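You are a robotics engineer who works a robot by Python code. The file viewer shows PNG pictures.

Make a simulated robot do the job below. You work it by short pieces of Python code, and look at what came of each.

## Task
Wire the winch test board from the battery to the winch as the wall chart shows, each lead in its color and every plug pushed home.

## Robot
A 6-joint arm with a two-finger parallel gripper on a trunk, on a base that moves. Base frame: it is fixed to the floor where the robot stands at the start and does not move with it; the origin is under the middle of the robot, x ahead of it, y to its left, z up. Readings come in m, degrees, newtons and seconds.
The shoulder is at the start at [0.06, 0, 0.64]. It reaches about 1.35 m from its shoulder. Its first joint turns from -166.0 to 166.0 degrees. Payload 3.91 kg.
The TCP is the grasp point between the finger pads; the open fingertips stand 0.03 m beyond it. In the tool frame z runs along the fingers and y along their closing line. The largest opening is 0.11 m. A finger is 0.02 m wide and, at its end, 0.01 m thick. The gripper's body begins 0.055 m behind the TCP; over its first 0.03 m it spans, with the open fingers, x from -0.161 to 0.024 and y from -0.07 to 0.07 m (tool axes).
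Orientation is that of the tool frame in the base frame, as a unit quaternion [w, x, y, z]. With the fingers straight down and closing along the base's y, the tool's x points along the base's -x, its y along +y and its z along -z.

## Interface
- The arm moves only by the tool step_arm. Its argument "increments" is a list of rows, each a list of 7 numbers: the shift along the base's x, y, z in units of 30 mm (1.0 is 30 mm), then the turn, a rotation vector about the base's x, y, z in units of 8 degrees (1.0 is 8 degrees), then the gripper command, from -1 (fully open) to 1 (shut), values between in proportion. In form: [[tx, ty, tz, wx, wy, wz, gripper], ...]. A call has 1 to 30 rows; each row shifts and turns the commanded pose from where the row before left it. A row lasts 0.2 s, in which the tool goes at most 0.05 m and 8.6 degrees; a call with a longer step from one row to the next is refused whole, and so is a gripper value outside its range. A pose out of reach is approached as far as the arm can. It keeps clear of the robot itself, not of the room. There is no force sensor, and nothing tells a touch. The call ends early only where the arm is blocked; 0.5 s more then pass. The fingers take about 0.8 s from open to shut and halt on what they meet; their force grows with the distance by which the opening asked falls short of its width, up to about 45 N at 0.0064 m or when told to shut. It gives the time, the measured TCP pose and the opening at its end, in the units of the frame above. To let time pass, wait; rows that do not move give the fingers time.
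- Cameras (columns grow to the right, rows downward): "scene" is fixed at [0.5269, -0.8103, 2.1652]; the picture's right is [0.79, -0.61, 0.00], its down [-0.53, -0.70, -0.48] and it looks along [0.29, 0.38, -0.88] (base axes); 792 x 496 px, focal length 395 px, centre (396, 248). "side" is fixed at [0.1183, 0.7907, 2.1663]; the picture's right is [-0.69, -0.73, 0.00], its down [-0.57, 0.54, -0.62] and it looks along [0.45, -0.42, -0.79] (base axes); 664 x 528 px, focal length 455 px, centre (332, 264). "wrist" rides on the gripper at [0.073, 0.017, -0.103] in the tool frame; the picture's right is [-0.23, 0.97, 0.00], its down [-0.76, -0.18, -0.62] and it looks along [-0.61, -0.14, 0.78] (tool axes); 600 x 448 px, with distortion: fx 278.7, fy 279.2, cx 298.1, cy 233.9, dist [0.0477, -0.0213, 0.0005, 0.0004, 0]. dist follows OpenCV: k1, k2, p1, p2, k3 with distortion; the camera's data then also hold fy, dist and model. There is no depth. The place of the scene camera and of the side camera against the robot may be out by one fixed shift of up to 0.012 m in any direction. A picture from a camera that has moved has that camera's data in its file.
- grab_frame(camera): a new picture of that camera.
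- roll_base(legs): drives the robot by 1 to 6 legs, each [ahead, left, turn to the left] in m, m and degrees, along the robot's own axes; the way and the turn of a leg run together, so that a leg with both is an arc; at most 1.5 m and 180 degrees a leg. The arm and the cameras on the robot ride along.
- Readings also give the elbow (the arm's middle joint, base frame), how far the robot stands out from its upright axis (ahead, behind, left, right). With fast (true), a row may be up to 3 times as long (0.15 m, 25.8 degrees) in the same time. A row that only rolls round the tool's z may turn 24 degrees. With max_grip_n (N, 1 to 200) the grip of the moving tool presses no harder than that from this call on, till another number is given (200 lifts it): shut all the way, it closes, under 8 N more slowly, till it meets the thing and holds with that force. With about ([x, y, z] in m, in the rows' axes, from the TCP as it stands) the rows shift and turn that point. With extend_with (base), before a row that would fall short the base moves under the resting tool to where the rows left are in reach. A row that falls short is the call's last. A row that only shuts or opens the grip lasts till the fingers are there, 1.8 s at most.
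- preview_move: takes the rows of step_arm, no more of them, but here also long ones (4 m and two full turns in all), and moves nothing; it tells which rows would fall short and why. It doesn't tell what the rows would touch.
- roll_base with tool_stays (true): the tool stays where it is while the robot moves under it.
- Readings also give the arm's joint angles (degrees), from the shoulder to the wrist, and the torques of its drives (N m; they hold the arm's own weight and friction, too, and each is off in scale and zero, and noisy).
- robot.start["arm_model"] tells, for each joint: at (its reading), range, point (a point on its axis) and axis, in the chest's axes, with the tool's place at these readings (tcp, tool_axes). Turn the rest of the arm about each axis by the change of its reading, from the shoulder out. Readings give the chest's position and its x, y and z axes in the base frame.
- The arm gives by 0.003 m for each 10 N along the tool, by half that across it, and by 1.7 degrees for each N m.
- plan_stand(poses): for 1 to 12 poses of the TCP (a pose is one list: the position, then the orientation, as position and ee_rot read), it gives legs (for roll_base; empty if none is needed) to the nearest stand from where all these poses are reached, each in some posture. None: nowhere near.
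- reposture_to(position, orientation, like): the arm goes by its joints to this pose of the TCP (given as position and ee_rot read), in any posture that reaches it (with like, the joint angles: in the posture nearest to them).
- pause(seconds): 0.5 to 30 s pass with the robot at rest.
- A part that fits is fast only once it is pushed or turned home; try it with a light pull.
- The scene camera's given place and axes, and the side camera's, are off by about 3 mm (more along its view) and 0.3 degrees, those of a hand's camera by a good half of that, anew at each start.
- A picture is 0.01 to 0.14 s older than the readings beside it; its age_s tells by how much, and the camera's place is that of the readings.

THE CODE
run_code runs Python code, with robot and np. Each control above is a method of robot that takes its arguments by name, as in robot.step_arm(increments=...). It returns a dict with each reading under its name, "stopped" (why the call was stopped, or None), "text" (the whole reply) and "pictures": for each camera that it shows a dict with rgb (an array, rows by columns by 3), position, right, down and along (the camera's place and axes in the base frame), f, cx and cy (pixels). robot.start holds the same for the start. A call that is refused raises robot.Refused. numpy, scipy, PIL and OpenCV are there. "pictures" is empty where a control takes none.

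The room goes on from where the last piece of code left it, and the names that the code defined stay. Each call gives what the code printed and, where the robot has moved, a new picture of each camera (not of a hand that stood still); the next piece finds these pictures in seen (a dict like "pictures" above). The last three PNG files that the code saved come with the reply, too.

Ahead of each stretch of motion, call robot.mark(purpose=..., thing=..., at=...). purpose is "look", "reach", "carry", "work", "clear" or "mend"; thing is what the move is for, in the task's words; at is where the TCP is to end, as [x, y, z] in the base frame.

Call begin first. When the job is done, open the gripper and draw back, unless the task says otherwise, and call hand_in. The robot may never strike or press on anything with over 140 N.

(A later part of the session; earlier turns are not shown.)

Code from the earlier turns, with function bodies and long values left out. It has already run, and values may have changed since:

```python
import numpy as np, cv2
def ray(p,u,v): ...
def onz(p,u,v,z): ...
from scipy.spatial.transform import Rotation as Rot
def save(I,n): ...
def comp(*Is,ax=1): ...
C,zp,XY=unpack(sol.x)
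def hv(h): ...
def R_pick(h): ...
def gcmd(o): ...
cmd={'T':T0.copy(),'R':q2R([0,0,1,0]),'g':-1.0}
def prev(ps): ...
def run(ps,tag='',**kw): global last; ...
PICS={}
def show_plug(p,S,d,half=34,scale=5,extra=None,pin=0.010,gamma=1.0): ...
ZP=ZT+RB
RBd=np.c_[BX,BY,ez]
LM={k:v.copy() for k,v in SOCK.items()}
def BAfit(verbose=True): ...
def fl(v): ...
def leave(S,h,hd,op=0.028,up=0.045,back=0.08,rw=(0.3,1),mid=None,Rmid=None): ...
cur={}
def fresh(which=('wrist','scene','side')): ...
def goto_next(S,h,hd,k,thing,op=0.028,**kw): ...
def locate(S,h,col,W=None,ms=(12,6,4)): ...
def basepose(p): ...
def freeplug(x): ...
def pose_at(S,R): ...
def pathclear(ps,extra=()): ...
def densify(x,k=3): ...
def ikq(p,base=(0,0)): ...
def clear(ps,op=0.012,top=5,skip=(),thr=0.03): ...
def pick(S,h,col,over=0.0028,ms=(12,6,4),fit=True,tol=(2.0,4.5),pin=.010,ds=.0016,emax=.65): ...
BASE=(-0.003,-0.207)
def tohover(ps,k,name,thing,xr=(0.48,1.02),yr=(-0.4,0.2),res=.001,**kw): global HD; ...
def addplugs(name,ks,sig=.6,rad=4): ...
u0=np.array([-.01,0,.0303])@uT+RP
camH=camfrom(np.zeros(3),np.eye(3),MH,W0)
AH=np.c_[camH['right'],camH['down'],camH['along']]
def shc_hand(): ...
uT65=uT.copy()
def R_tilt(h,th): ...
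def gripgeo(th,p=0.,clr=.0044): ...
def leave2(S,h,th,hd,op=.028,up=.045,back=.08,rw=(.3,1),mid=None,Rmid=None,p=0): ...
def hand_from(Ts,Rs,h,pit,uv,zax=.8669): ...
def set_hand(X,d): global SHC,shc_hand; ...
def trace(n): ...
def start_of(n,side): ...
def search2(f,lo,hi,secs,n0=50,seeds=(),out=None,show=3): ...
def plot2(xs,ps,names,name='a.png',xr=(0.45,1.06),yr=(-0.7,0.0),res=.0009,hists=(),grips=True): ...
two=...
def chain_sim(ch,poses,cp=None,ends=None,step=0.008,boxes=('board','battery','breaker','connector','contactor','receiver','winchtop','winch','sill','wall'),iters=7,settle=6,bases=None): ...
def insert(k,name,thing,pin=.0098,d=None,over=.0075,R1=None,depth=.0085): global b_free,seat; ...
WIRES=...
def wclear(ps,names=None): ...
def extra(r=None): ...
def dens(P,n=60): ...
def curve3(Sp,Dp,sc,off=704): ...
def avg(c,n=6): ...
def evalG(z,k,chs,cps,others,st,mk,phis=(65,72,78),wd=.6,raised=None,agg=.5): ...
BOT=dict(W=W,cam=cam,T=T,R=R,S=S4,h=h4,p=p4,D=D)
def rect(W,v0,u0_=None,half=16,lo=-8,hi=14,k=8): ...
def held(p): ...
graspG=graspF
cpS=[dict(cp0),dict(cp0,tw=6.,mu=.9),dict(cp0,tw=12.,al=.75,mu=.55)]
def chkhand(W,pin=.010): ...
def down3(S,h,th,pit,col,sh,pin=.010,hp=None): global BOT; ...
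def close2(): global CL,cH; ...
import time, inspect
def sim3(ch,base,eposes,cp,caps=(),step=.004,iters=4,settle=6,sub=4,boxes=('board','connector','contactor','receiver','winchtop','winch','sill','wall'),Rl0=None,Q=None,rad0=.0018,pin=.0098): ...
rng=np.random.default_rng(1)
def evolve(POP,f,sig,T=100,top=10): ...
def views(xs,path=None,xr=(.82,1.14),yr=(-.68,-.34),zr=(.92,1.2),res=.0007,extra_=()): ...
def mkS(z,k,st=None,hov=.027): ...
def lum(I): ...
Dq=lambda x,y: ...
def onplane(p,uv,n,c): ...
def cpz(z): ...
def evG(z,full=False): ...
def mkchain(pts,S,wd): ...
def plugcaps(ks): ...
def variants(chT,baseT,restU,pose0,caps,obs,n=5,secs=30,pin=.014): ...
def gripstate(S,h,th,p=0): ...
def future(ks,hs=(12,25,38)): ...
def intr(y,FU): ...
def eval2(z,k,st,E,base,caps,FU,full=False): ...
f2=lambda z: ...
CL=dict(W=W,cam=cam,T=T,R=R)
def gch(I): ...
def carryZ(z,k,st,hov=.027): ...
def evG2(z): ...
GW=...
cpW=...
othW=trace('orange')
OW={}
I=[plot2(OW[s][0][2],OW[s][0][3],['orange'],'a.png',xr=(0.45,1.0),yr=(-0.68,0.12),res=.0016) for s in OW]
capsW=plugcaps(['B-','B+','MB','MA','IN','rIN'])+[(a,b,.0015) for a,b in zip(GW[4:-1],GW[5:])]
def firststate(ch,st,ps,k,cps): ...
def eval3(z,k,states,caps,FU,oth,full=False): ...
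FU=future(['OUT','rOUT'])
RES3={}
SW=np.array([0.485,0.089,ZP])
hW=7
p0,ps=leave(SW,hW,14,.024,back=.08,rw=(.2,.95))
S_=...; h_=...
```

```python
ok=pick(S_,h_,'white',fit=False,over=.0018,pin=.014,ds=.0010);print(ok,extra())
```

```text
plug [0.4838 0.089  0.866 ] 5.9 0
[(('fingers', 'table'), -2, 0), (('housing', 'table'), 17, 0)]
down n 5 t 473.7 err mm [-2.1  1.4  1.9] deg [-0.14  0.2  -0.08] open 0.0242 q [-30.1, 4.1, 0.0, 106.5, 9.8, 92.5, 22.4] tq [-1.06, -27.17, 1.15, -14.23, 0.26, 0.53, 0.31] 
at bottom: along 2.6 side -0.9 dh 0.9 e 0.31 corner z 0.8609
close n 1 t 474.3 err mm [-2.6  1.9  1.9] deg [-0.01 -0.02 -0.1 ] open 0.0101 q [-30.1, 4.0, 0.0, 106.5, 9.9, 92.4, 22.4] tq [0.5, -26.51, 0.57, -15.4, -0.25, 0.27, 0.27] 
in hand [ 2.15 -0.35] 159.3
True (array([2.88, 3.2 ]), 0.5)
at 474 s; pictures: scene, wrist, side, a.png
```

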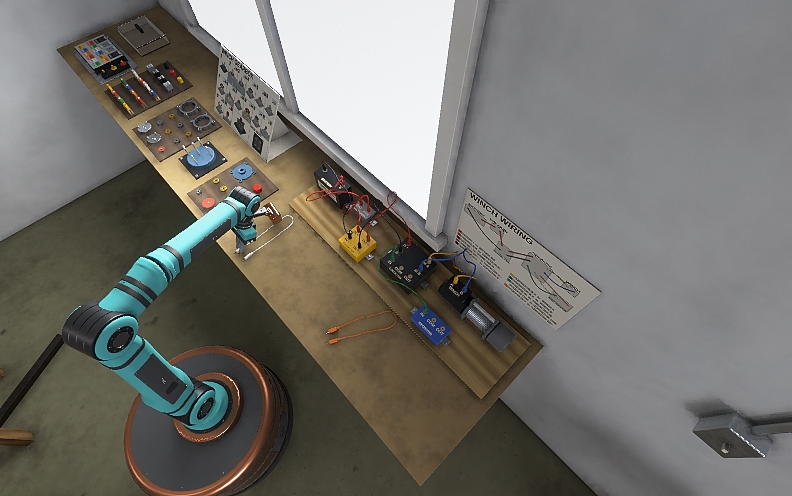

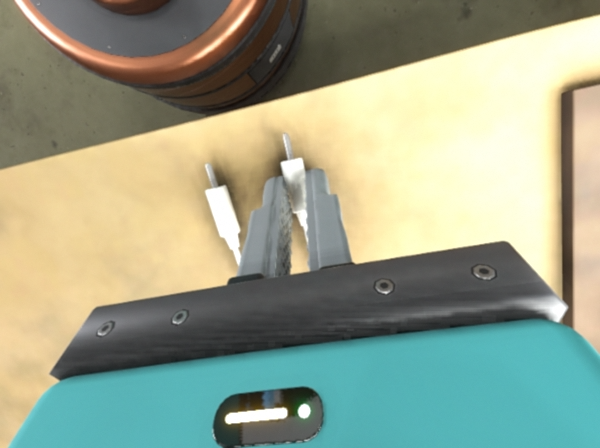

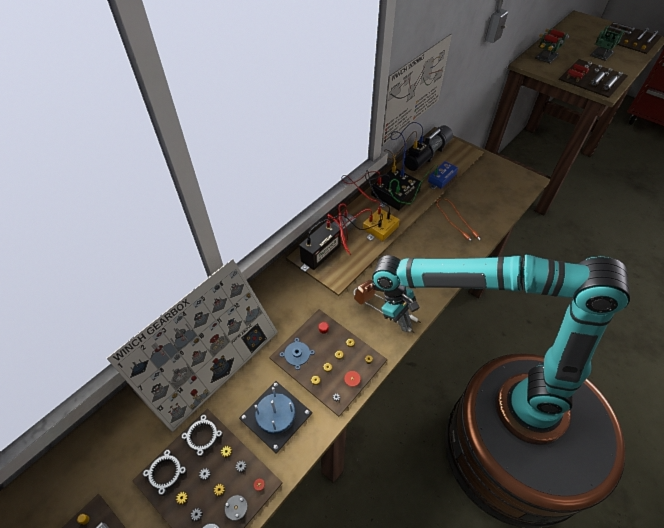

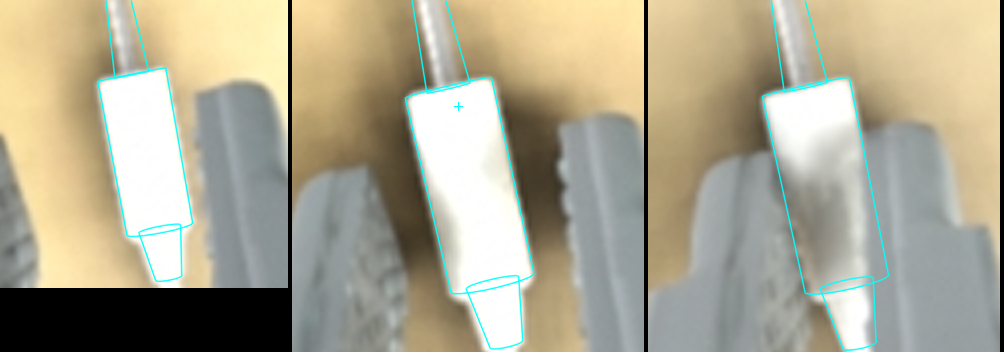

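```python
HANDV=158.3;chW,_=start_of('white','L');cpW2=cpW+[cpS[0],dict(cpW[1],mu=.8,mp=.25),dict(cpW[0],al=.5,mu=.7)];Is=[]
cand={'best':OW['L','rCOM'][0][1],'mid':[.54,-.08,1.0,.68,-.47,1.0,0,22,18],'dir':[.57,-.05,1.0,.74,-.40,1.01,0,22,18]}
for n,z in cand.items():
    ps=mkS(np.array(z),'rCOM');fin=pose_at(LM['rCOM'],ps[-1]['R']);xs=[];hs=[]
    for cp_ in cpW2:
        x,_,hist=chain_sim(chW,[dict(cmd)]+ps+[fin],cp_,step=.014,iters=5,settle=10);xs.append(x);hs.append(hist)
    print(n,len(ps),round(pathclear(ps[2:]),3),wclear(ps),[(freeplug(x)[0][:2].round(2).tolist(),)+freeplug(x)[1:]+(round(graspG(x,['rCOM'],(65,72,78),othW)[0]*1e3),) for x in xs])
    print('   to orange',[round(min(np.linalg.norm(densify(H,2)[:,None]-othW[None],axis=2).min() for H in h)*1e3) for h in hs],'edge',[round((min((H[-1]@RBd)[0] for H in h)-.44)*1e3) for h in hs])
    Is.append(plot2(xs,ps,['orange'],'a.png',xr=(0.42,1.0),yr=(-0.66,.14),res=.0016,grips=False,hists=hs[:3]))
save(comp(*Is),'a.png')
```

```text
L 0.43
best 25 0.04 {} [([0.64, -0.23], -53, -3, 25), ([0.64, -0.23], -52, -2, 26), ([0.64, -0.26], -51, -5, 24), ([0.66, -0.29], -53, -1, 26), ([0.63, -0.23], -52, -2, 26), ([0.64, -0.24], -52, -3, 25)]
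   to orange [22, 22, 1, 4, 22, 8] edge [59, 59, 56, 56, 57, 57]
mid 24 0.04 {} [([0.66, -0.22], -56, -3, 25), ([0.66, -0.22], -56, -2, 26), ([0.67, -0.24], -56, -5, 22), ([0.69, -0.26], -61, -1, 26), ([0.65, -0.22], -55, -2, 26), ([0.66, -0.23], -56, -3, 23)]
   to orange [29, 29, 5, 3, 28, 13] edge [59, 59, 57, 57, 57, 57]
dir 23 0.04 {} [([0.68, -0.2], -60, -3, 23), ([0.68, -0.2], -60, -2, 24), ([0.7, -0.21], -64, -5, 22), ([0.77, -0.42], -65, 1, -4), ([0.67, -0.2], -59, -2, 25), ([0.69, -0.21], -61, -3, 23)]
   to orange [37, 37, 17, 4, 36, 23] edge [59, 59, 57, 57, 57, 57]
at 474 s; pictures: a.png
```

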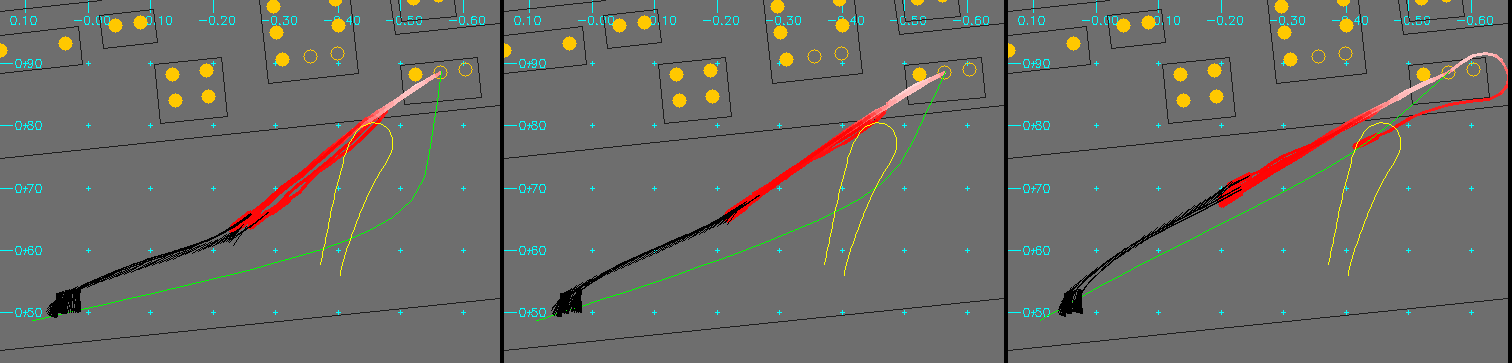

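```python
ps=mkS(np.array(cand['mid']),'rCOM');psW=list(ps);stW=dict(cmd);print(clear(ps[2:],.012,4))
tohover(ps,'rCOM','hover23','white lead, plug for receiver COM',xr=(0.5,1.05),yr=(-0.68,-0.05),res=.0008)
save(chkhand(avg('wrist',4),.014),'c.png')
```

```text
[(('fingers', 'plug rIN'), 21, 21), (('fingers', 'receiver'), 28, 21)]
hover23 n 24 t 480.4 err mm [-2.2  3.   2.2] deg [ 0.09  0.14 -0.2 ] open 0.0101 q [33.8, 17.1, 0.0, 92.4, 73.3, 48.1, -94.3] tq [-1.64, -45.75, 0.79, -20.06, 1.24, -0.09, 0.41] 
BA rms 0.85 mount [ 2.1  0.1 -3.8 -2.4 -4.  -2.1] cb [-2.6  1.2  0.6] ep [ 0.6  0.  -1.3] bad []
offset [  2.4  -0.6 -26.5] +- [0.6 0.2 0.2]
at 480 s; pictures: scene, wrist, side, a.png, b.png, c.png
```

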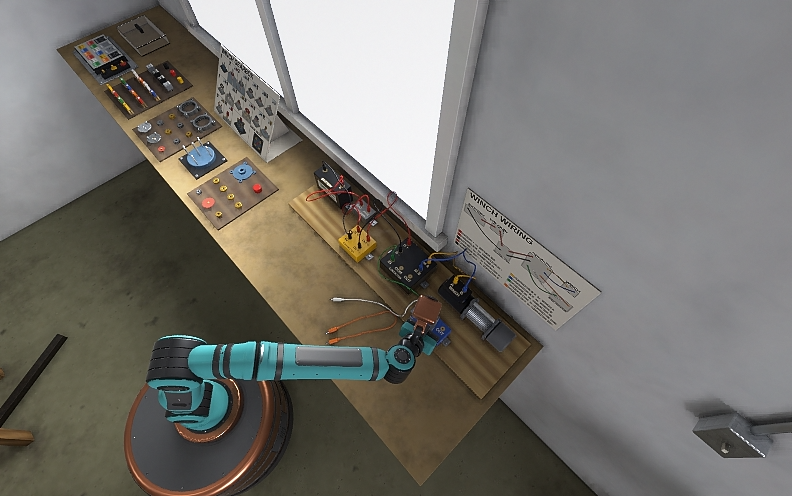

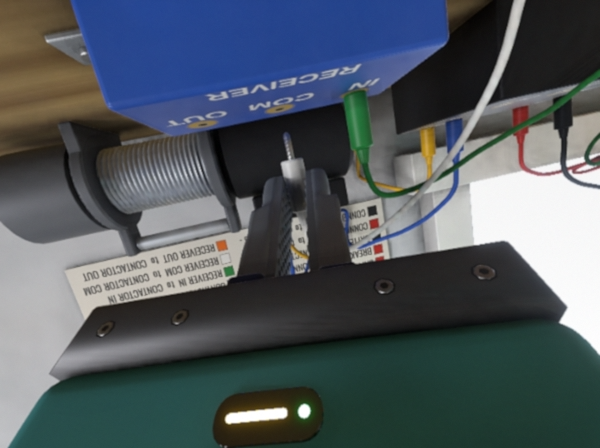

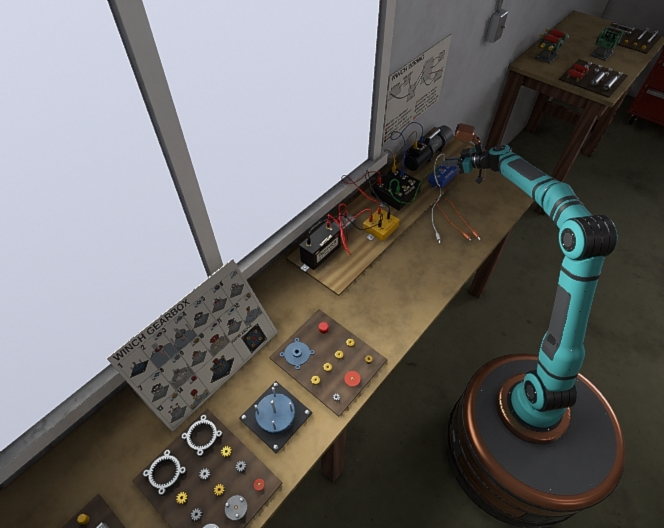

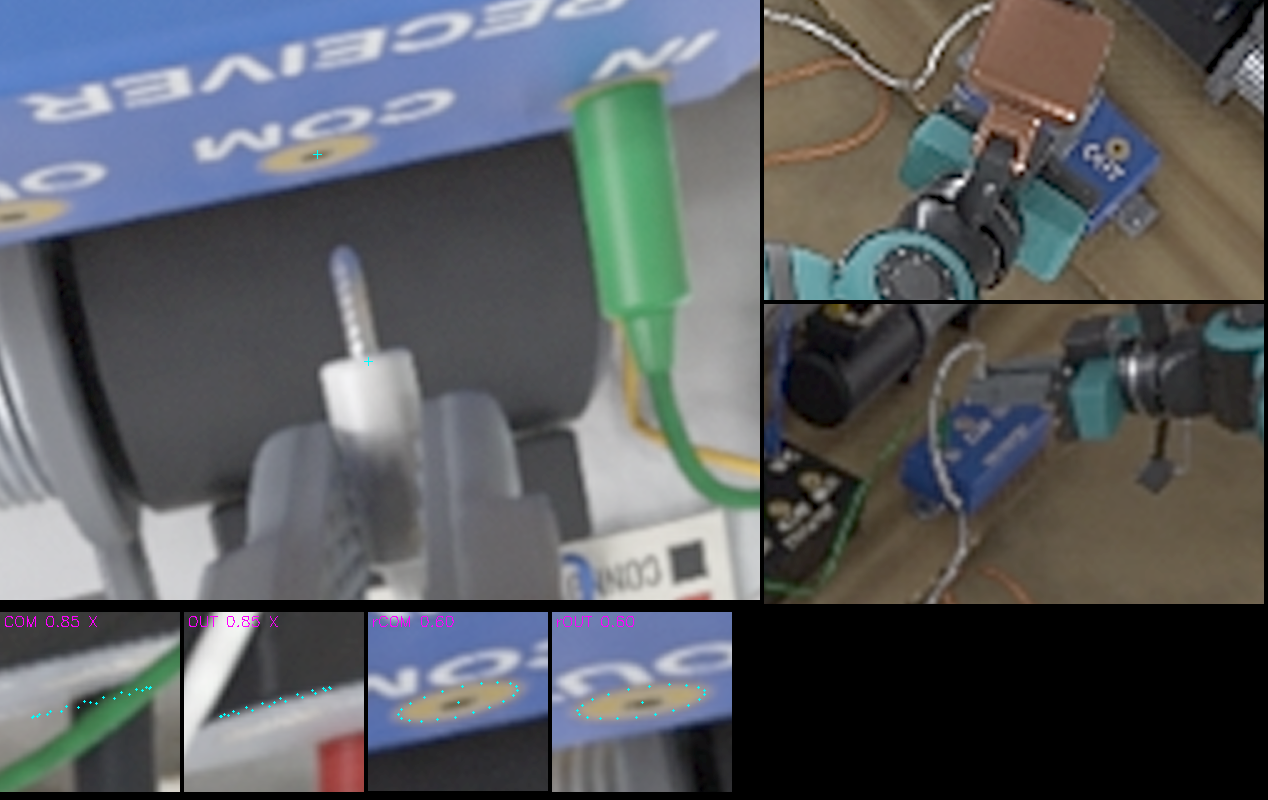

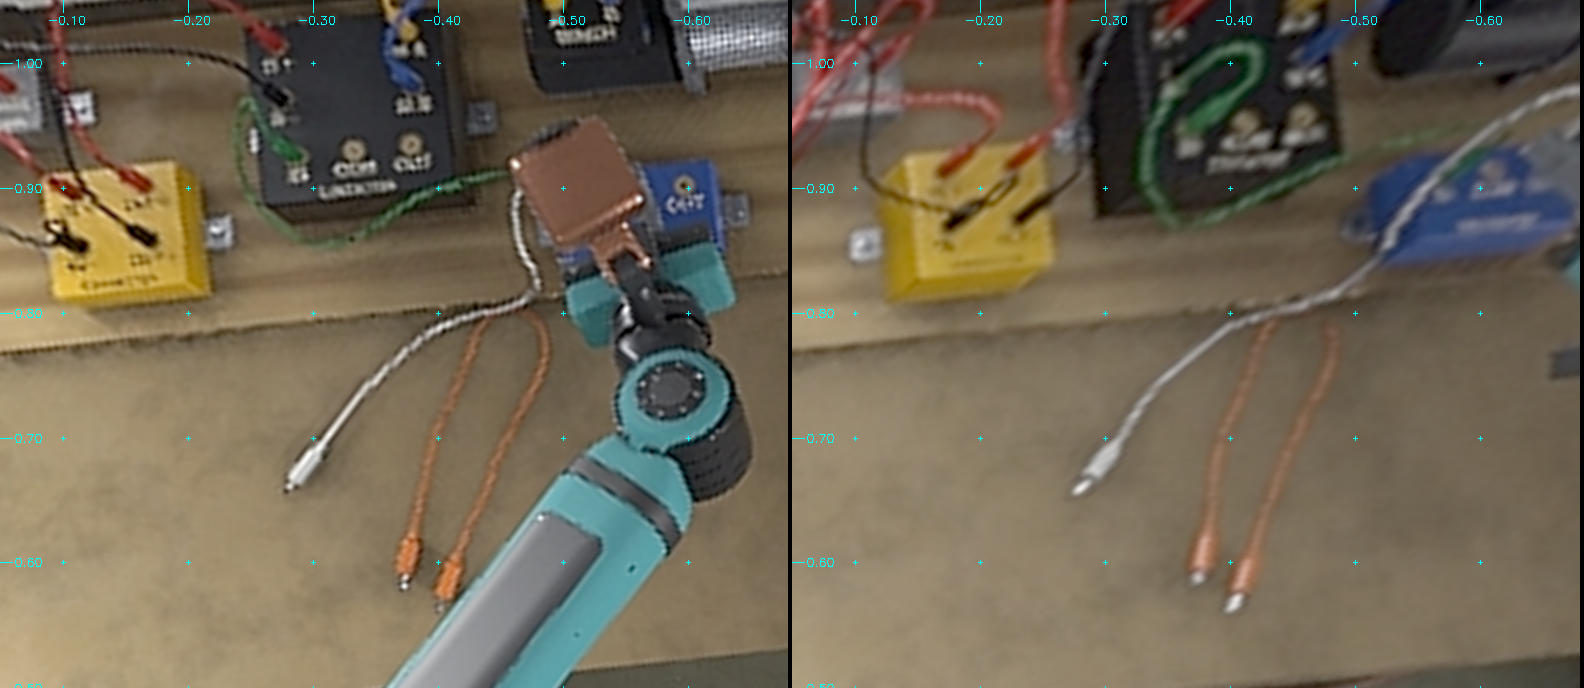

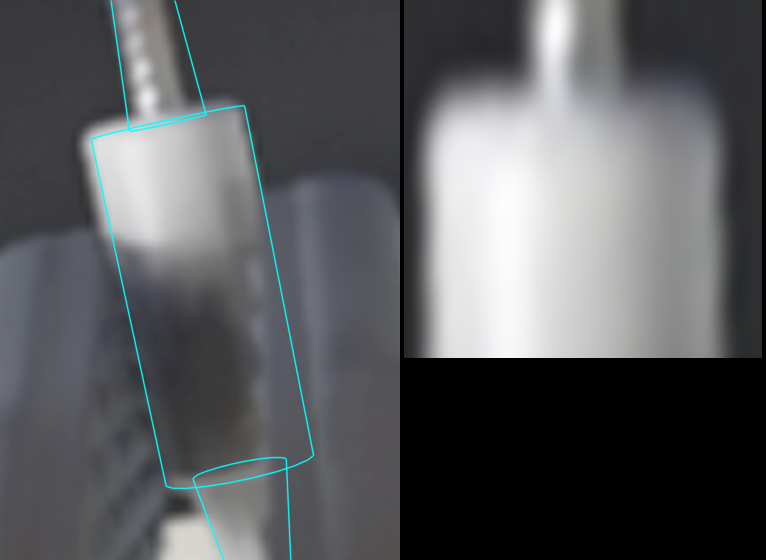

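```python
I1=addplugs('hover23',['rIN']);OFFS=BAfit();W=avg('wrist',10);W2=PICS['hover22']['wrist']
A=np.clip(rect(W,159.3,u0_=291.3,half=15,lo=-32,hi=62,k=8),0,255).astype(np.uint8);B_=np.clip(rect(W2,155.2,u0_=290.2,half=15,lo=-32,hi=62,k=8),0,255).astype(np.uint8)
save(comp(A,lum(A),lum(B_),I1),'a.png')
g=rect(W,159.3,u0_=291.3,half=15,lo=-8,hi=8,k=2)@[.299,.587,.114];print(g[::2,::2].round().astype(int)[4:14,1:29])
g=rect(W,159.3,u0_=291.3,half=15,lo=-30,hi=12,k=4)@[.299,.587,.114]
for r0 in (-24,-16,-8,4,8):
    p=g[(r0+30)*4-4:(r0+30)*4+4].mean(0);gr=np.gradient(p);print(r0,gr.argmax()/4-15,gr[60:].argmin()/4)
```

```text
hover23 rIN 1.61 [-0.9 -1. ]
BA rms 0.85 mount [ 2.1  0.1 -3.9 -2.4 -4.1 -1.9] cb [-2.6  1.2  0.6] ep [ 0.6  0.  -1.4] bad []
[[ 34  33  34  34  33  33  33  33  32  33  58 117 182 183 131 105 105  77  40  31  34  34  34  34  34  34  34  34]
 [ 33  34  34  34  33  33  34  33  32  33  67 143 213 206 139 102 102  75  39  31  33  33  34  34  34  34  35  35]
 [ 34  35  33  32  31  31  30  29  29  32  65 142 207 184 122  95 100  83  45  32  33  33  32  33  33  34  35  35]
 [ 34  34  33  36  46  53  56  61  61  62  82 139 188 167 116 102 104  93  61  49  50  49  47  44  40  35  34  35]
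 [ 35  32  41  73 109 124 129 137 136 135 147 165 182 174 146 133 124 113  97  89  86  83  81  75  64  45  35  35]
 [ 34  31  66 131 176 191 192 192 190 190 194 190 183 179 172 163 151 140 132 122 111 104 102 101  95  69  39  34]
 [ 33  33  87 165 201 208 210 209 208 208 205 198 189 185 181 176 166 157 147 136 124 115 112 114 116  87  45  33]
 [ 32  36  90 168 205 211 212 215 219 220 215 205 197 191 186 180 172 163 152 140 129 122 117 121 124  87  42  32]
 [ 32  35  81 159 204 208 211 216 222 223 218 208 200 192 185 179 171 162 151 141 129 121 119 122 122  84  40  32]
 [ 32  33  76 157 201 205 209 215 221 222 216 207 199 190 183 176 169 160 150 139 128 121 119 122 121  92  47  33]]
-24 -3.75 3.0
-16 -3.75 3.25
-8 -3.0 3.0
4 -11.5 11.25
8 -11.5 11.25
at 480 s; pictures: a.png
```

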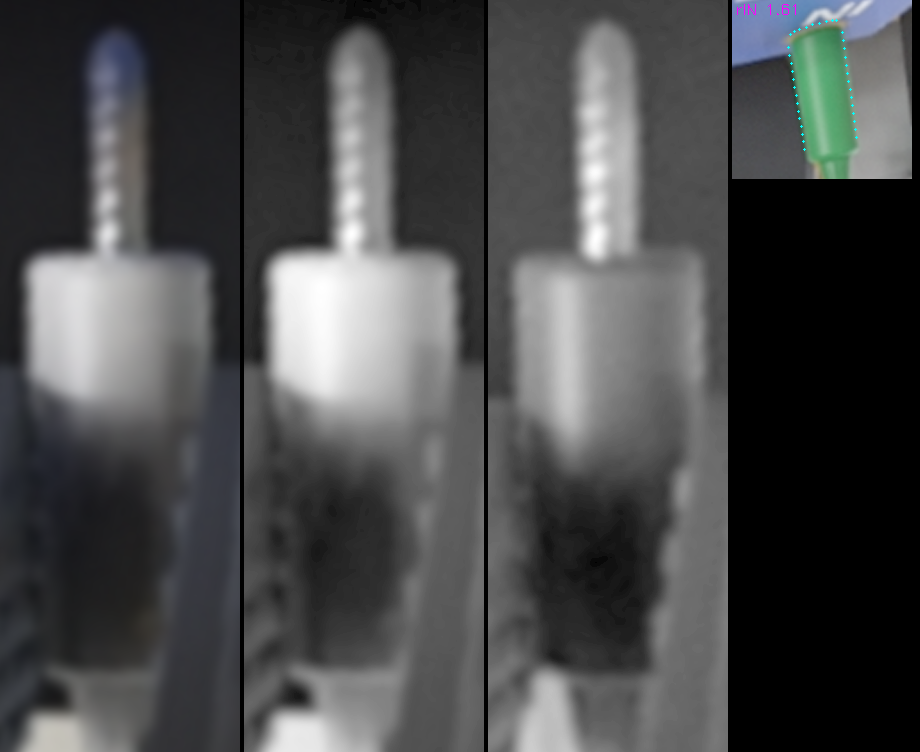

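```python
def shc_px(u_,v_):
    o,dd=ray(camH,u_,v_);X=o+dd*((u0+.0013)-o@uT65)/(dd@uT65);return AH.T@(X-o)
HANDV=157.3;sc_=shc_px(291.1,159.3);print(sc_,shc_hand())
d,sg=OFFS('hover23','rCOM',sc_);print((d*1e3).round(1),(sg*1e3).round(1))
ok=insert('rCOM','hover23','white plug in receiver COM',pin=.0142,d=d,over=.0085,depth=.0085);print(ok)
if ok: cur['scene']=avg('scene',5);cur['side']=avg('side',5);bx=two(np.array([.78,-.42,.9]),44,8,name='b.png')
```

```text
[-0.0037 -0.0396  0.1486] [-0.0033 -0.0396  0.1486]
[  2.6  -0.2 -26.1] [0.5 0.1 0.1]
d [  2.6  -0.2 -26.1]
half n 5 t 481.8 err mm [-4.5  2.3  2.3] deg [ 0.27  0.27 -0.07] open 0.0101 q [33.8, 18.0, 0.0, 93.4, 75.1, 47.9, -96.6] tq [0.93, -39.97, 0.39, -18.62, 0.65, -1.02, 0.26] 
lag 1.8
home n 5 t 482.8 err mm [-3.9  4.1  9.6] deg [ 0.31 -1.08 -0.44] open 0.0101 q [33.8, 18.1, 0.0, 94.5, 77.8, 47.4, -99.6] tq [0.53, -25.43, 0.97, -4.84, -2.68, -0.63, 0.38] 
gap 0.2
pull n 4 t 483.8 err mm [-2.5  2.2  0.3] deg [ 0.3   0.44 -0.17] open 0.0101 q [33.8, 18.0, 0.0, 93.8, 75.2, 47.7, -97.1] tq [-0.57, -48.86, 1.19, -23.24, 1.87, -0.6, 0.19] 
gap in pull 0.8
True
at 484 s; pictures: scene, wrist, side, a.png, b.png
```

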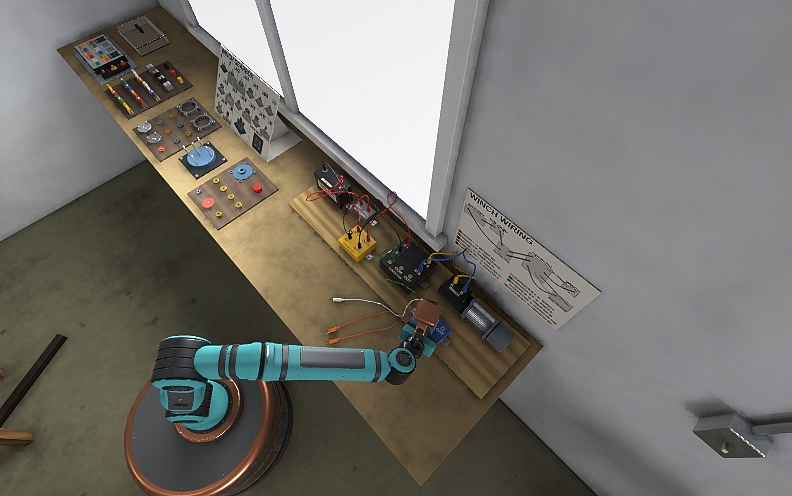

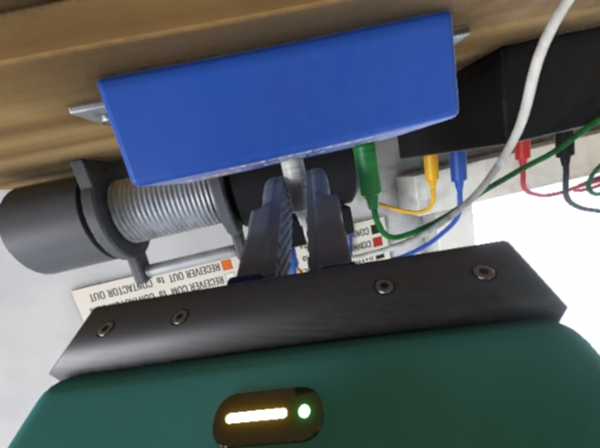

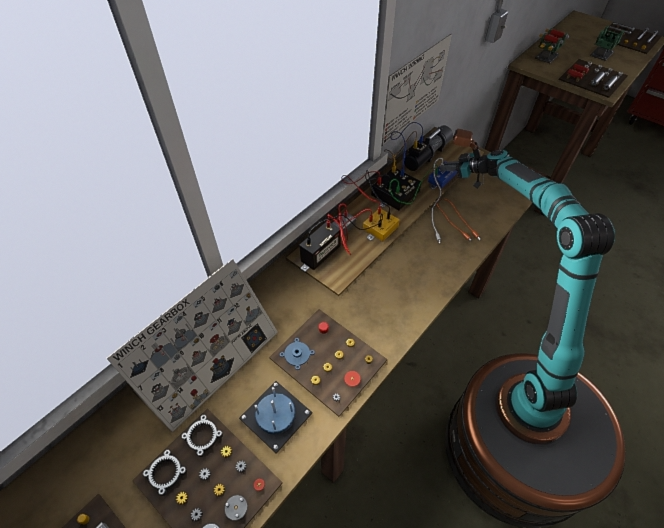

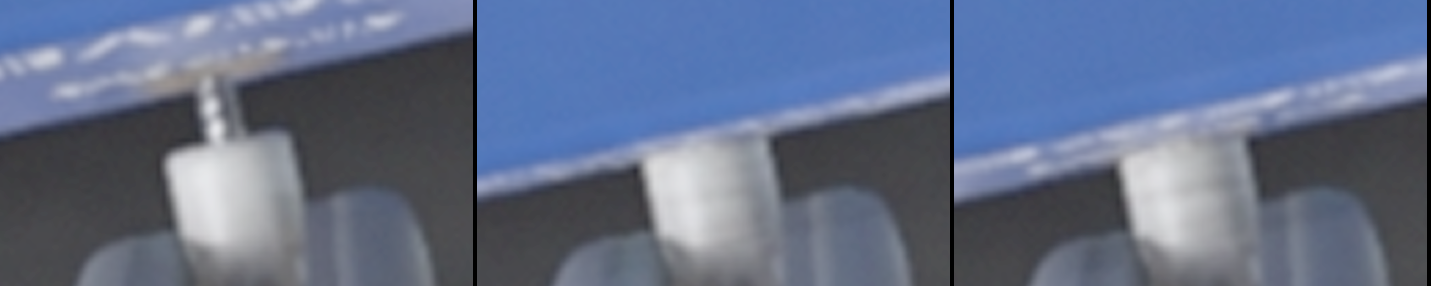

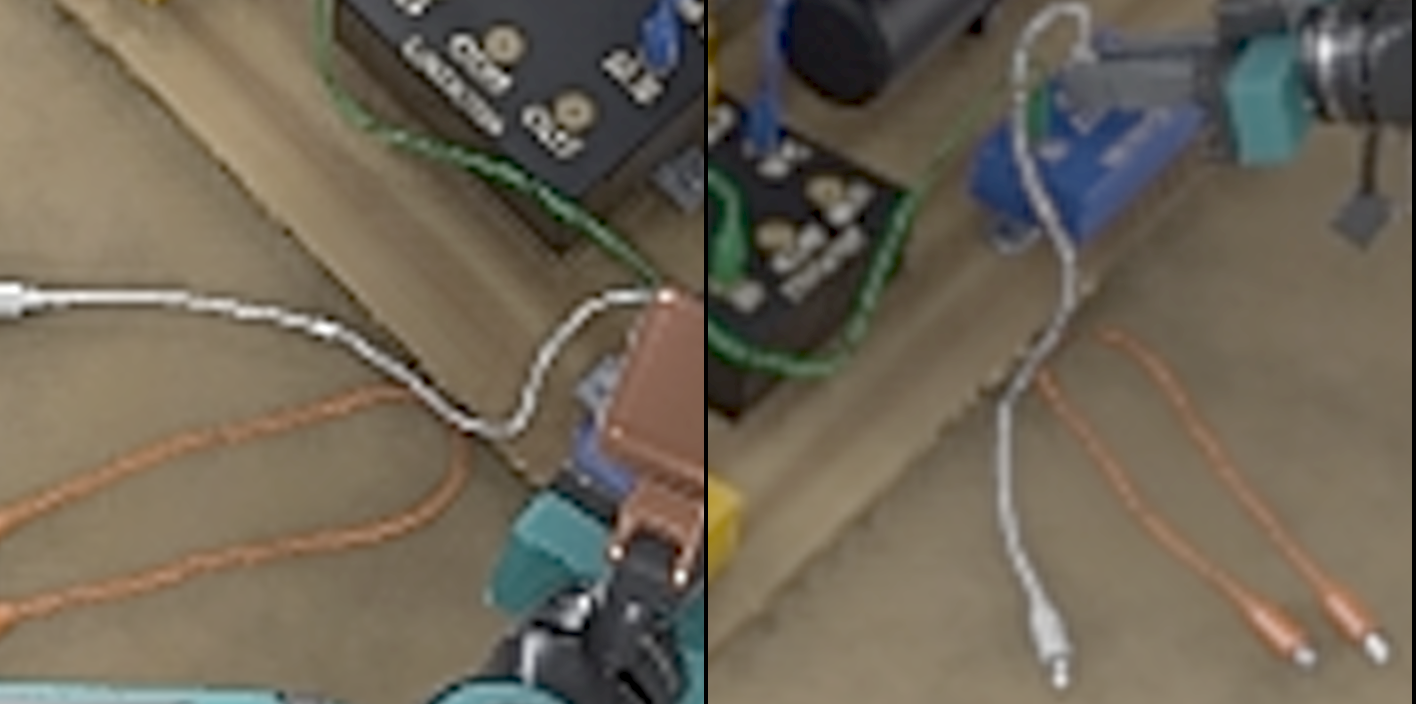

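```python
Sg=[(650,297),(600,305),(555,345),(530,395),(505,432),(470,425),(410,385),(330,332),(250,312),(160,297),(60,296)]
Dg=[(1083,45),(1075,12),(1040,22),(1020,70),(1020,140),(1040,200),(1068,260),(1068,310),(1035,360),(1005,410),(1003,480),(1012,550),(1035,600)]
Wt=curve3(Sg,Dg,8,708);print(Wt.round(3))
SW=onz(C['D'],*Dq(1056,655),ZP);print(SW,onz(C['D'],*Dq(1040,607),ZP))
hW=-44;thW=-21.5
p0,ps,fin=leave2(SW,hW,thW,18,op=.024,up=.045,back=.075,rw=(.18,1),Rmid=R_tilt(-10,20))
for i,p in enumerate(ps): p['g']=gcmd(.024+.006*np.clip((i-3)/6,0,1))
WIRES['w']=dens(Wt[:,:3],60)
print(len(ps),clear(ps,.024,5),clear(fin,.03,4),wclear(ps),wclear(fin),[np.round(ikq(p,BASE)).tolist() for p in ps[::3]+fin])
```

```text
[[ 0.879 -0.494  0.962  0.1  ]
 [ 0.864 -0.481  0.948  0.2  ]
 [ 0.844 -0.477  0.926  0.1  ]
 [ 0.828 -0.482  0.903  0.2  ]
 [ 0.815 -0.482  0.879  0.1  ]
 [ 0.807 -0.468  0.87   0.   ]
 [ 0.805 -0.428  0.833  0.   ]
 [ 0.786 -0.395  0.86   0.   ]
 [ 0.763 -0.367  0.862  0.1  ]
 [ 0.736 -0.337  0.863  0.   ]
 [ 0.701 -0.312  0.866  0.4  ]]
[ 0.6692 -0.2894  0.866 ] [ 0.6936 -0.3079  0.866 ]
19 [(('fingers', 'plug rCOM'), 2, 0), (('fingers', 'receiver'), 7, 0), (('fingers', 'plug rIN'), 16, 0)] [(('fingers', 'table'), -1, 0), (('housing', 'board'), 17, 0), (('housing', 'table'), 29, 0)] {'g': (33, 18)} {'g': (24, 0), 'w': (30, 0)} [[23.0, 49.0, 1.0], [15.0, 49.0, 1.0], [10.0, 51.0, 1.0], [9.0, 65.0, 1.0], [11.0, 82.0, 1.0], [14.0, 96.0, 1.0], [16.0, 99.0, 1.0], [16.0, 95.0, 1.0]]
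at 484 s; pictures: none, as the robot has not moved
```

```python
hW=-38
p0,ps,fin=leave2(SW,hW,thW,18,op=.024,up=.045,back=.075,rw=(.18,1),Rmid=R_tilt(-7,20))
for i,p in enumerate(ps): p['g']=gcmd(.024+.006*np.clip((i-3)/6,0,1))
fin[0]['g']=ps[-1]['g'];print(clear(fin,.03,4),wclear(ps),wclear(fin))
c=[x for x in clear(ps,.024,8) if x[1]<8 and not(x[0][0]=='fingers' and x[2]<=1)];pv=prev(p0+ps+fin);print(c,pv)
if not c and pv=='every row is in reach':
    robot.mark(purpose='clear',thing='white plug in receiver COM',at=fl(ps[2]['T']));run(p0,'open')
    robot.mark(purpose='reach',thing='white lead, second plug',at=fl(fin[0]['T']));run(ps,'pre');fresh()
    S_,h_,e_,cam_,T_,R_=locate(SW,hW,'white');print(S_,h_,e_);save(show_plug(cam_,S_,hv(h_),50,6,pin=.014),'a.png')
    for th in (-21.5,-18): R=R_tilt(h_,th);print(th,clear([{'T':S_-R@gripgeo(th)[0],'R':R,'g':0}],.03,4))
```

```text
[(('fingers', 'table'), -1, 0), (('housing', 'board'), 17, 0), (('housing', 'contactor'), 24, 0), (('housing', 'table'), 29, 0)] {'g': (22, 17)} {'g': (8, 0), 'w': (35, 0)}
[] every row is in reach
open n 1 t 484.3 err mm [-3.1  1.4  1.4] deg [-0.03  0.28 -0.26] open 0.024 q [33.8, 18.0, 0.0, 93.7, 75.2, 47.6, -97.2] tq [-1.33, -46.4, 0.92, -19.46, 1.18, 0.01, 0.3] 
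pre n 18 t 488.4 err mm [-4.2  3.5  1.7] deg [-0.09  0.48 -0.2 ] open 0.0292 q [11.6, 10.9, 0.0, 92.7, 9.2, 96.1, 25.7] tq [-0.84, -38.51, 1.13, -19.23, 0.37, 0.3, 0.27] 
[ 0.6646 -0.2856  0.866 ] -38.090089533653924 0.25022003894137873
-21.5 [(('fingers', 'table'), -1, 0), (('housing', 'board'), 17, 0), (('housing', 'contactor'), 28, 0), (('housing', 'table'), 29, 0)]
-18 [(('fingers', 'table'), -1, 0), (('housing', 'board'), 28, 0)]
at 488 s; pictures: scene, wrist, side, a.png
```

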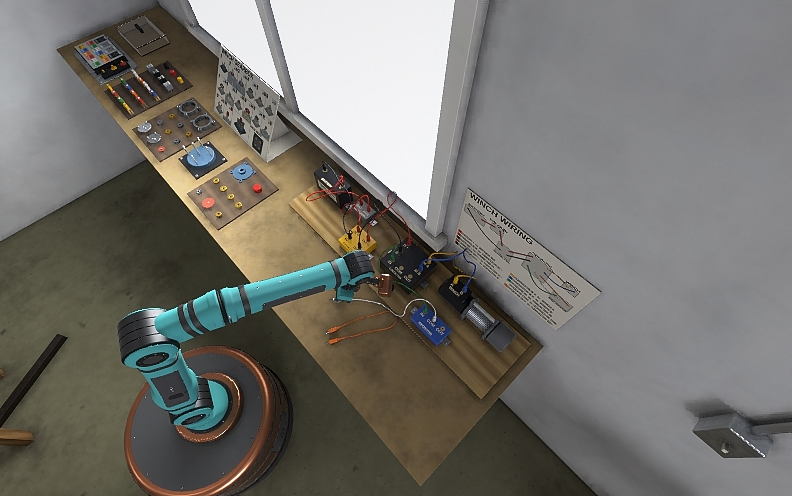

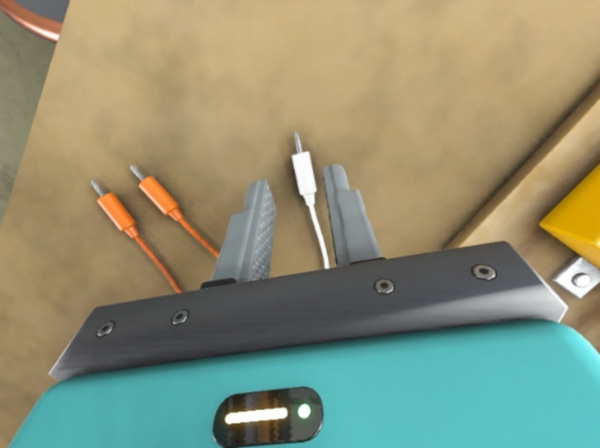

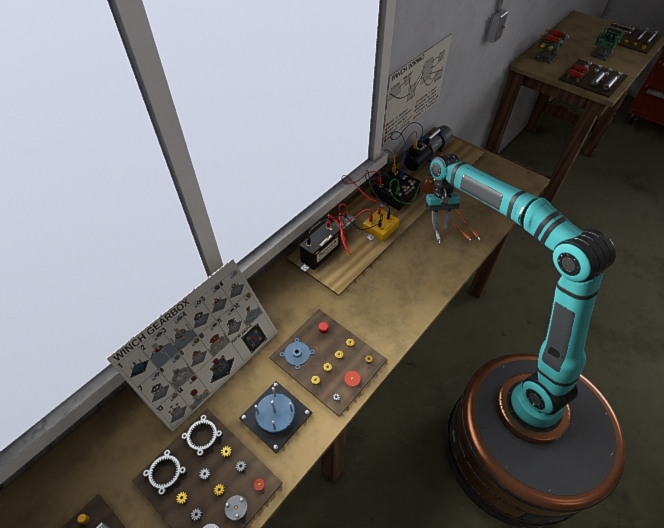

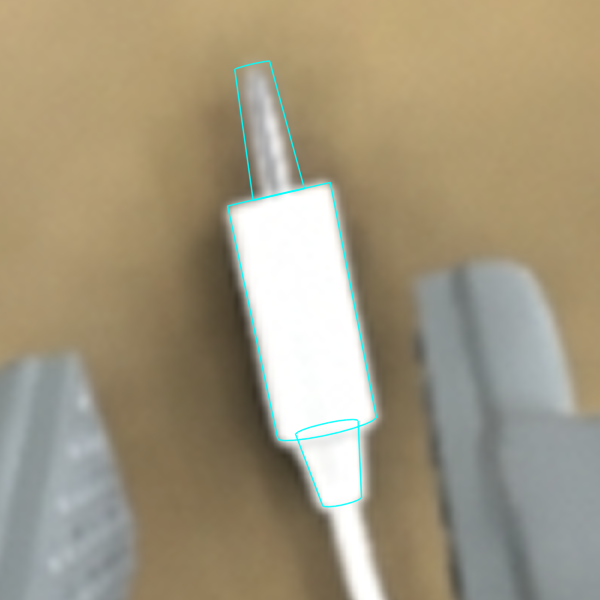

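```python
shW=gripgeo(thW)[0];Sd=S_.copy();Sd[2]=.8651
B=down3(Sd,h_,thW,0,'white',shW,pin=.014)
S2,h2,e,cam,T,R=locate(S_,h_,'white',ms=(8,5,4));xt=(S2-T)@R*1e3;print(xt.round(1),'want',(shW*1e3).round(1),h2,e)
al=(xt-shW*1e3)@gripgeo(thW)[1]
if abs(al-1)<2.5 and abs(xt[1])<4:
    close2();W=avg('wrist',6);A=np.clip(rect(W,160,half=15,lo=-34,hi=62,k=8),0,255).astype(np.uint8);save(comp(A,lum(A)),'b.png')
    g=rect(W,160,half=15,lo=-8,hi=12,k=4)@[.2,.3,.5]
    print('collar row',[160+np.argmax(np.gradient(g[:,int((15+s)*4)-2:int((15+s)*4)+3].mean(1)))/4-8 for s in(-9,-7,6,8)]);gr=np.gradient(g[4*14:4*18].mean(0));print('edges',gr.argmax()/4-15,gr.argmin()/4-15)
```

```text
[(('fingers', 'table'), -2, 0), (('housing', 'board'), 16, 0), (('housing', 'table'), 28, 0)]
down n 5 t 489.7 err mm [-2.5  2.4  3. ] deg [-0.1   0.37 -0.01] open 0.0291 q [11.4, 11.4, 0.0, 96.7, 9.2, 91.5, 25.1] tq [-0.9, -37.63, 0.54, -17.66, 0.42, 0.17, 0.28] 
tool [14.1  0.2 34.3] dh -1.5 e 0.52 tip z 0.8599 (array([0.1 , 1.23]), -0.9)
[14.4  0.2 33.4] want [14.   0.  32.1] -39.41555022537737 0.520886449900793
close n 1 t 490.2 err mm [-2.8  2.9  3.2] deg [-0.1   0.37 -0.01] open 0.0102 q [11.3, 11.4, 0.0, 96.8, 9.3, 91.4, 25.1] tq [0.12, -36.17, 0.95, -16.8, 0.04, 0.14, 0.27] 
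v 161.3353403859831 (array([1.55, 2.08]), 0.12)
collar row [np.float64(162.5), np.float64(162.5), np.float64(162.25), np.float64(162.0)]
edges -12.25 10.75
at 490 s; pictures: scene, wrist, side, a.png, b.png
```

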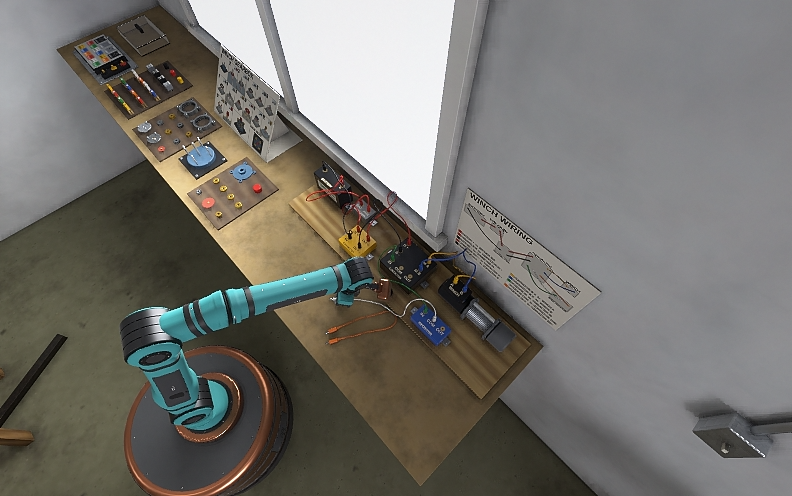

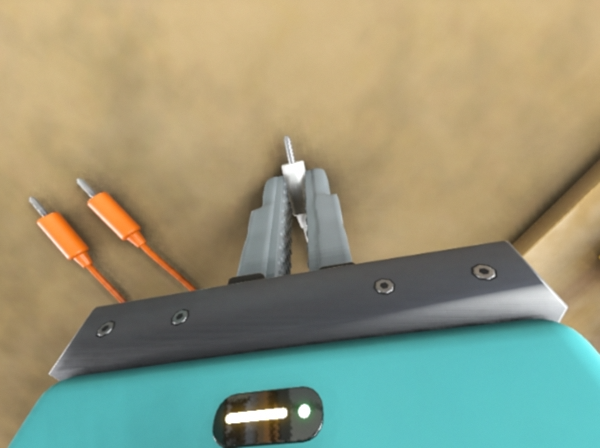

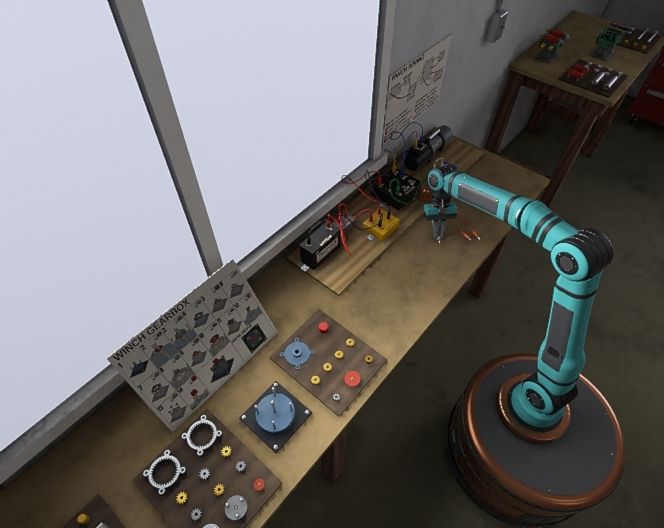

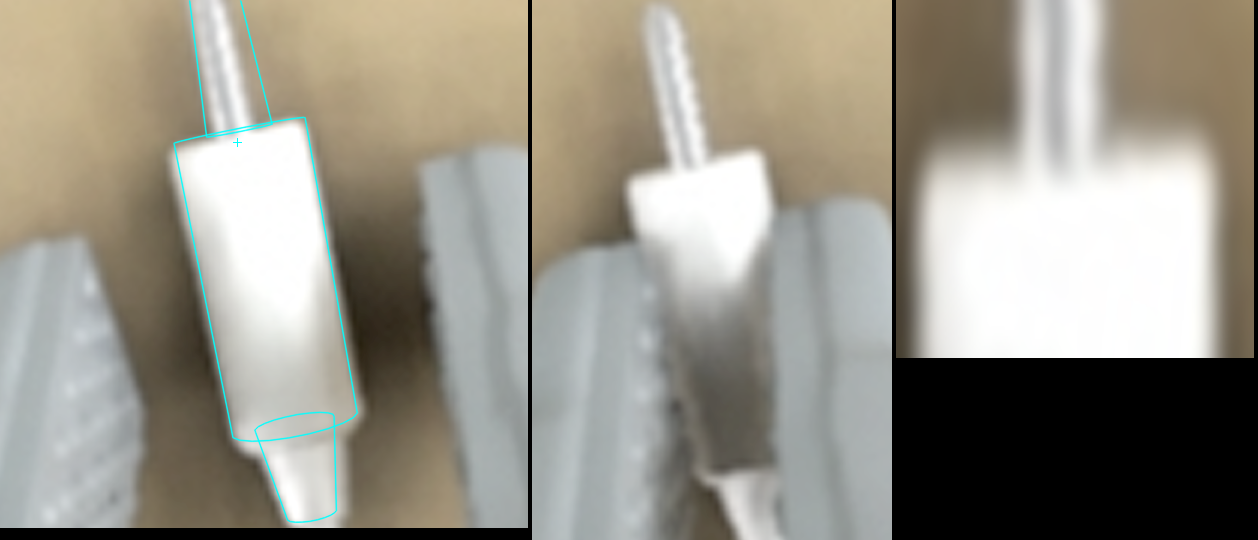

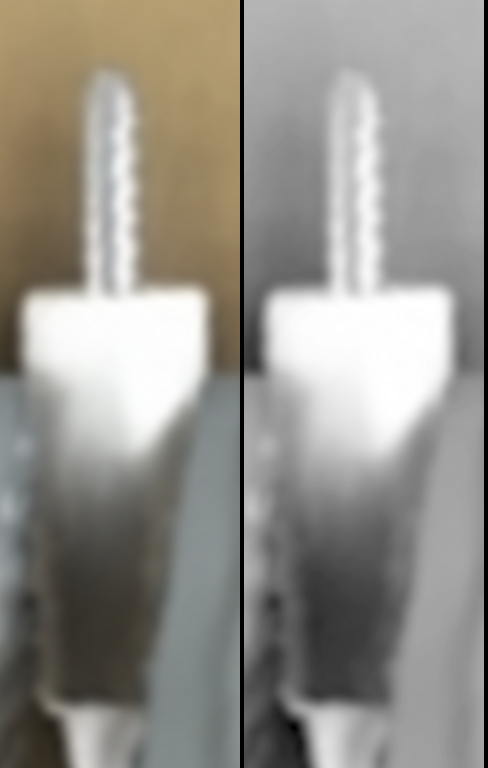

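```python
X,d=hand_from([BOT['T'],CL['T']],[BOT['R'],CL['R']],h_,0,(291.85,162.6),zax=.8672);print(X*1e3,np.degrees(np.arctan2(d[0],d[2])));set_hand(X,d);HANDV=160.6
S1=held(cmd)[0];trW=[LM['rCOM']+[0,0,.036],[.886,-.553,.97],[.886,-.525,.976],[.879,-.494,.962],[.864,-.481,.948],[.844,-.478,.926],[.828,-.482,.903],[.815,-.482,.88],[.807,-.468,.872],[.803,-.435,.868],[.786,-.395,.862],[.763,-.367,.862],[.733,-.335,.863]]
chT,baseT=mkchain(trW,S1,hv(h_));print(chT['l'].sum());restUW=Rot.from_matrix(chW['Rl']).as_rotvec()
capsW=plugcaps(['B-','B+','MB','MA','IN','rIN'])+[(a,b,.0015) for a,b in zip(GW[4:-1],GW[5:])]+[(np.array(a),np.array(b),.002) for a,b in [([.959,-.401,.98],[.985,-.41,1.03]),([.985,-.41,1.03],[1.05,-.43,1.06])]]
EW=variants(chT,baseT,restUW,held(cmd),capsW,np.array(trW[2:]),n=4,secs=25)
states=[(dict(ch,Rl=r0['Rl']),cp_,baseT,dict(cmd)) for ch,cp_,r0 in EW]+[(dict(chT),dict(cpW[1],al=.5),baseT,dict(cmd)),(dict(chT),dict(cpW[0],al=.25),baseT,dict(cmd))]
lo_=np.array([.62,-.48,.94,.72,-.52,.97,-30,5,12]);hi_=np.array([.82,-.25,1.15,.98,-.25,1.22,25,45,42])
f3=lambda z:eval3(np.clip(z,lo_,hi_),'COM',states[::2]+states[-1:],capsW,FU,othW);P3=[(f3(z),z) for z in np.array([[.70,-.33,1.0,.83,-.38,1.08,-5,22,22],[.71,-.36,.97,.81,-.45,1.18,0,22,22],[.70,-.31,.97,.82,-.35,1.01,-5,22,22]])];print([round(c,1) for c,z in P3]);t0=time.time()
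while time.time()-t0<70: z=rng.uniform(lo_,hi_);P3.append((f3(z),z))
evolve(P3,f3,(hi_-lo_)*.12,70,top=6);Is=[]
for c,z in P3[:10]: print(round(c,1),np.clip(z,lo_,hi_).round(2).tolist())
for z in (np.array([.70,-.33,1.0,.83,-.38,1.08,-5,22,22]),np.clip(P3[0][1],lo_,hi_)):
    c,cs,out,ps2=eval3(z,'COM',states,capsW,FU,othW,True);print(round(c,1),len(ps2),cs.round().tolist())
    Is.append(views([r['x'] for r in out],[held(p)[0] for p in ps2],xr=(.64,1.06),yr=(-.68,-.2),zr=(.85,1.17),res=.0012,extra_=[othW,GW]))
save(comp(*Is,ax=0),'a.png')
```

```text
[14.2876  0.1008 32.2519] 68.27851076530044
0.45944111976757507
303 [(np.float64(5.1), np.float64(0.9), np.float64(1.2)), (np.float64(5.3), np.float64(1.5), np.float64(1.1)), (np.float64(5.5), np.float64(2.4), np.float64(1.1)), (np.float64(5.7), np.float64(1.2), np.float64(1.0))]
[np.float64(9.5), np.float64(6.3), np.float64(24.9)]
6.3 [0.71, -0.36, 0.97, 0.81, -0.45, 1.18, 0.0, 22.0, 22.0]
6.3 [0.66, -0.47, 1.03, 0.78, -0.32, 1.17, -12.98, 7.87, 15.72]
6.3 [0.77, -0.27, 0.99, 0.73, -0.38, 1.2, -11.07, 7.92, 17.33]
6.3 [0.74, -0.43, 1.13, 0.89, -0.36, 1.07, -3.45, 12.62, 24.71]
6.3 [0.65, -0.31, 0.98, 0.92, -0.5, 1.16, -8.13, 19.64, 14.62]
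6.3 [0.73, -0.31, 0.97, 0.8, -0.33, 1.17, -9.63, 29.74, 33.0]
6.3 [0.7, -0.32, 0.94, 0.78, -0.32, 1.18, -12.28, 29.15, 31.07]
6.3 [0.73, -0.31, 0.97, 0.86, -0.34, 1.18, -9.35, 30.8, 29.47]
6.3 [0.73, -0.35, 1.02, 0.78, -0.49, 1.17, 0.4, 19.7, 20.34]
6.3 [0.64, -0.28, 0.97, 0.93, -0.5, 1.17, -5.35, 26.27, 15.03]
10.9 20 [[3.0, 9.0, 3.0, 0.0, 0.0], [1.0, 10.0, 4.0, 0.0, 0.0], [0.0, 0.0, 0.0, 0.0, 0.0], [0.0, 0.0, 0.0, 0.0, 0.0], [0.0, 0.0, 0.0, 0.0, 0.0], [0.0, 0.0, 0.0, 0.0, 0.0]]
6.3 21 [[0.0, 0.0, 0.0, 0.0, 0.0], [0.0, 0.0, 0.0, 0.0, 0.0], [0.0, 0.0, 0.0, 0.0, 0.0], [0.0, 0.0, 0.0, 0.0, 0.0], [0.0, 0.0, 0.0, 0.0, 0.0], [0.0, 0.0, 0.0, 0.0, 0.0]]
at 490 s; pictures: a.png
```

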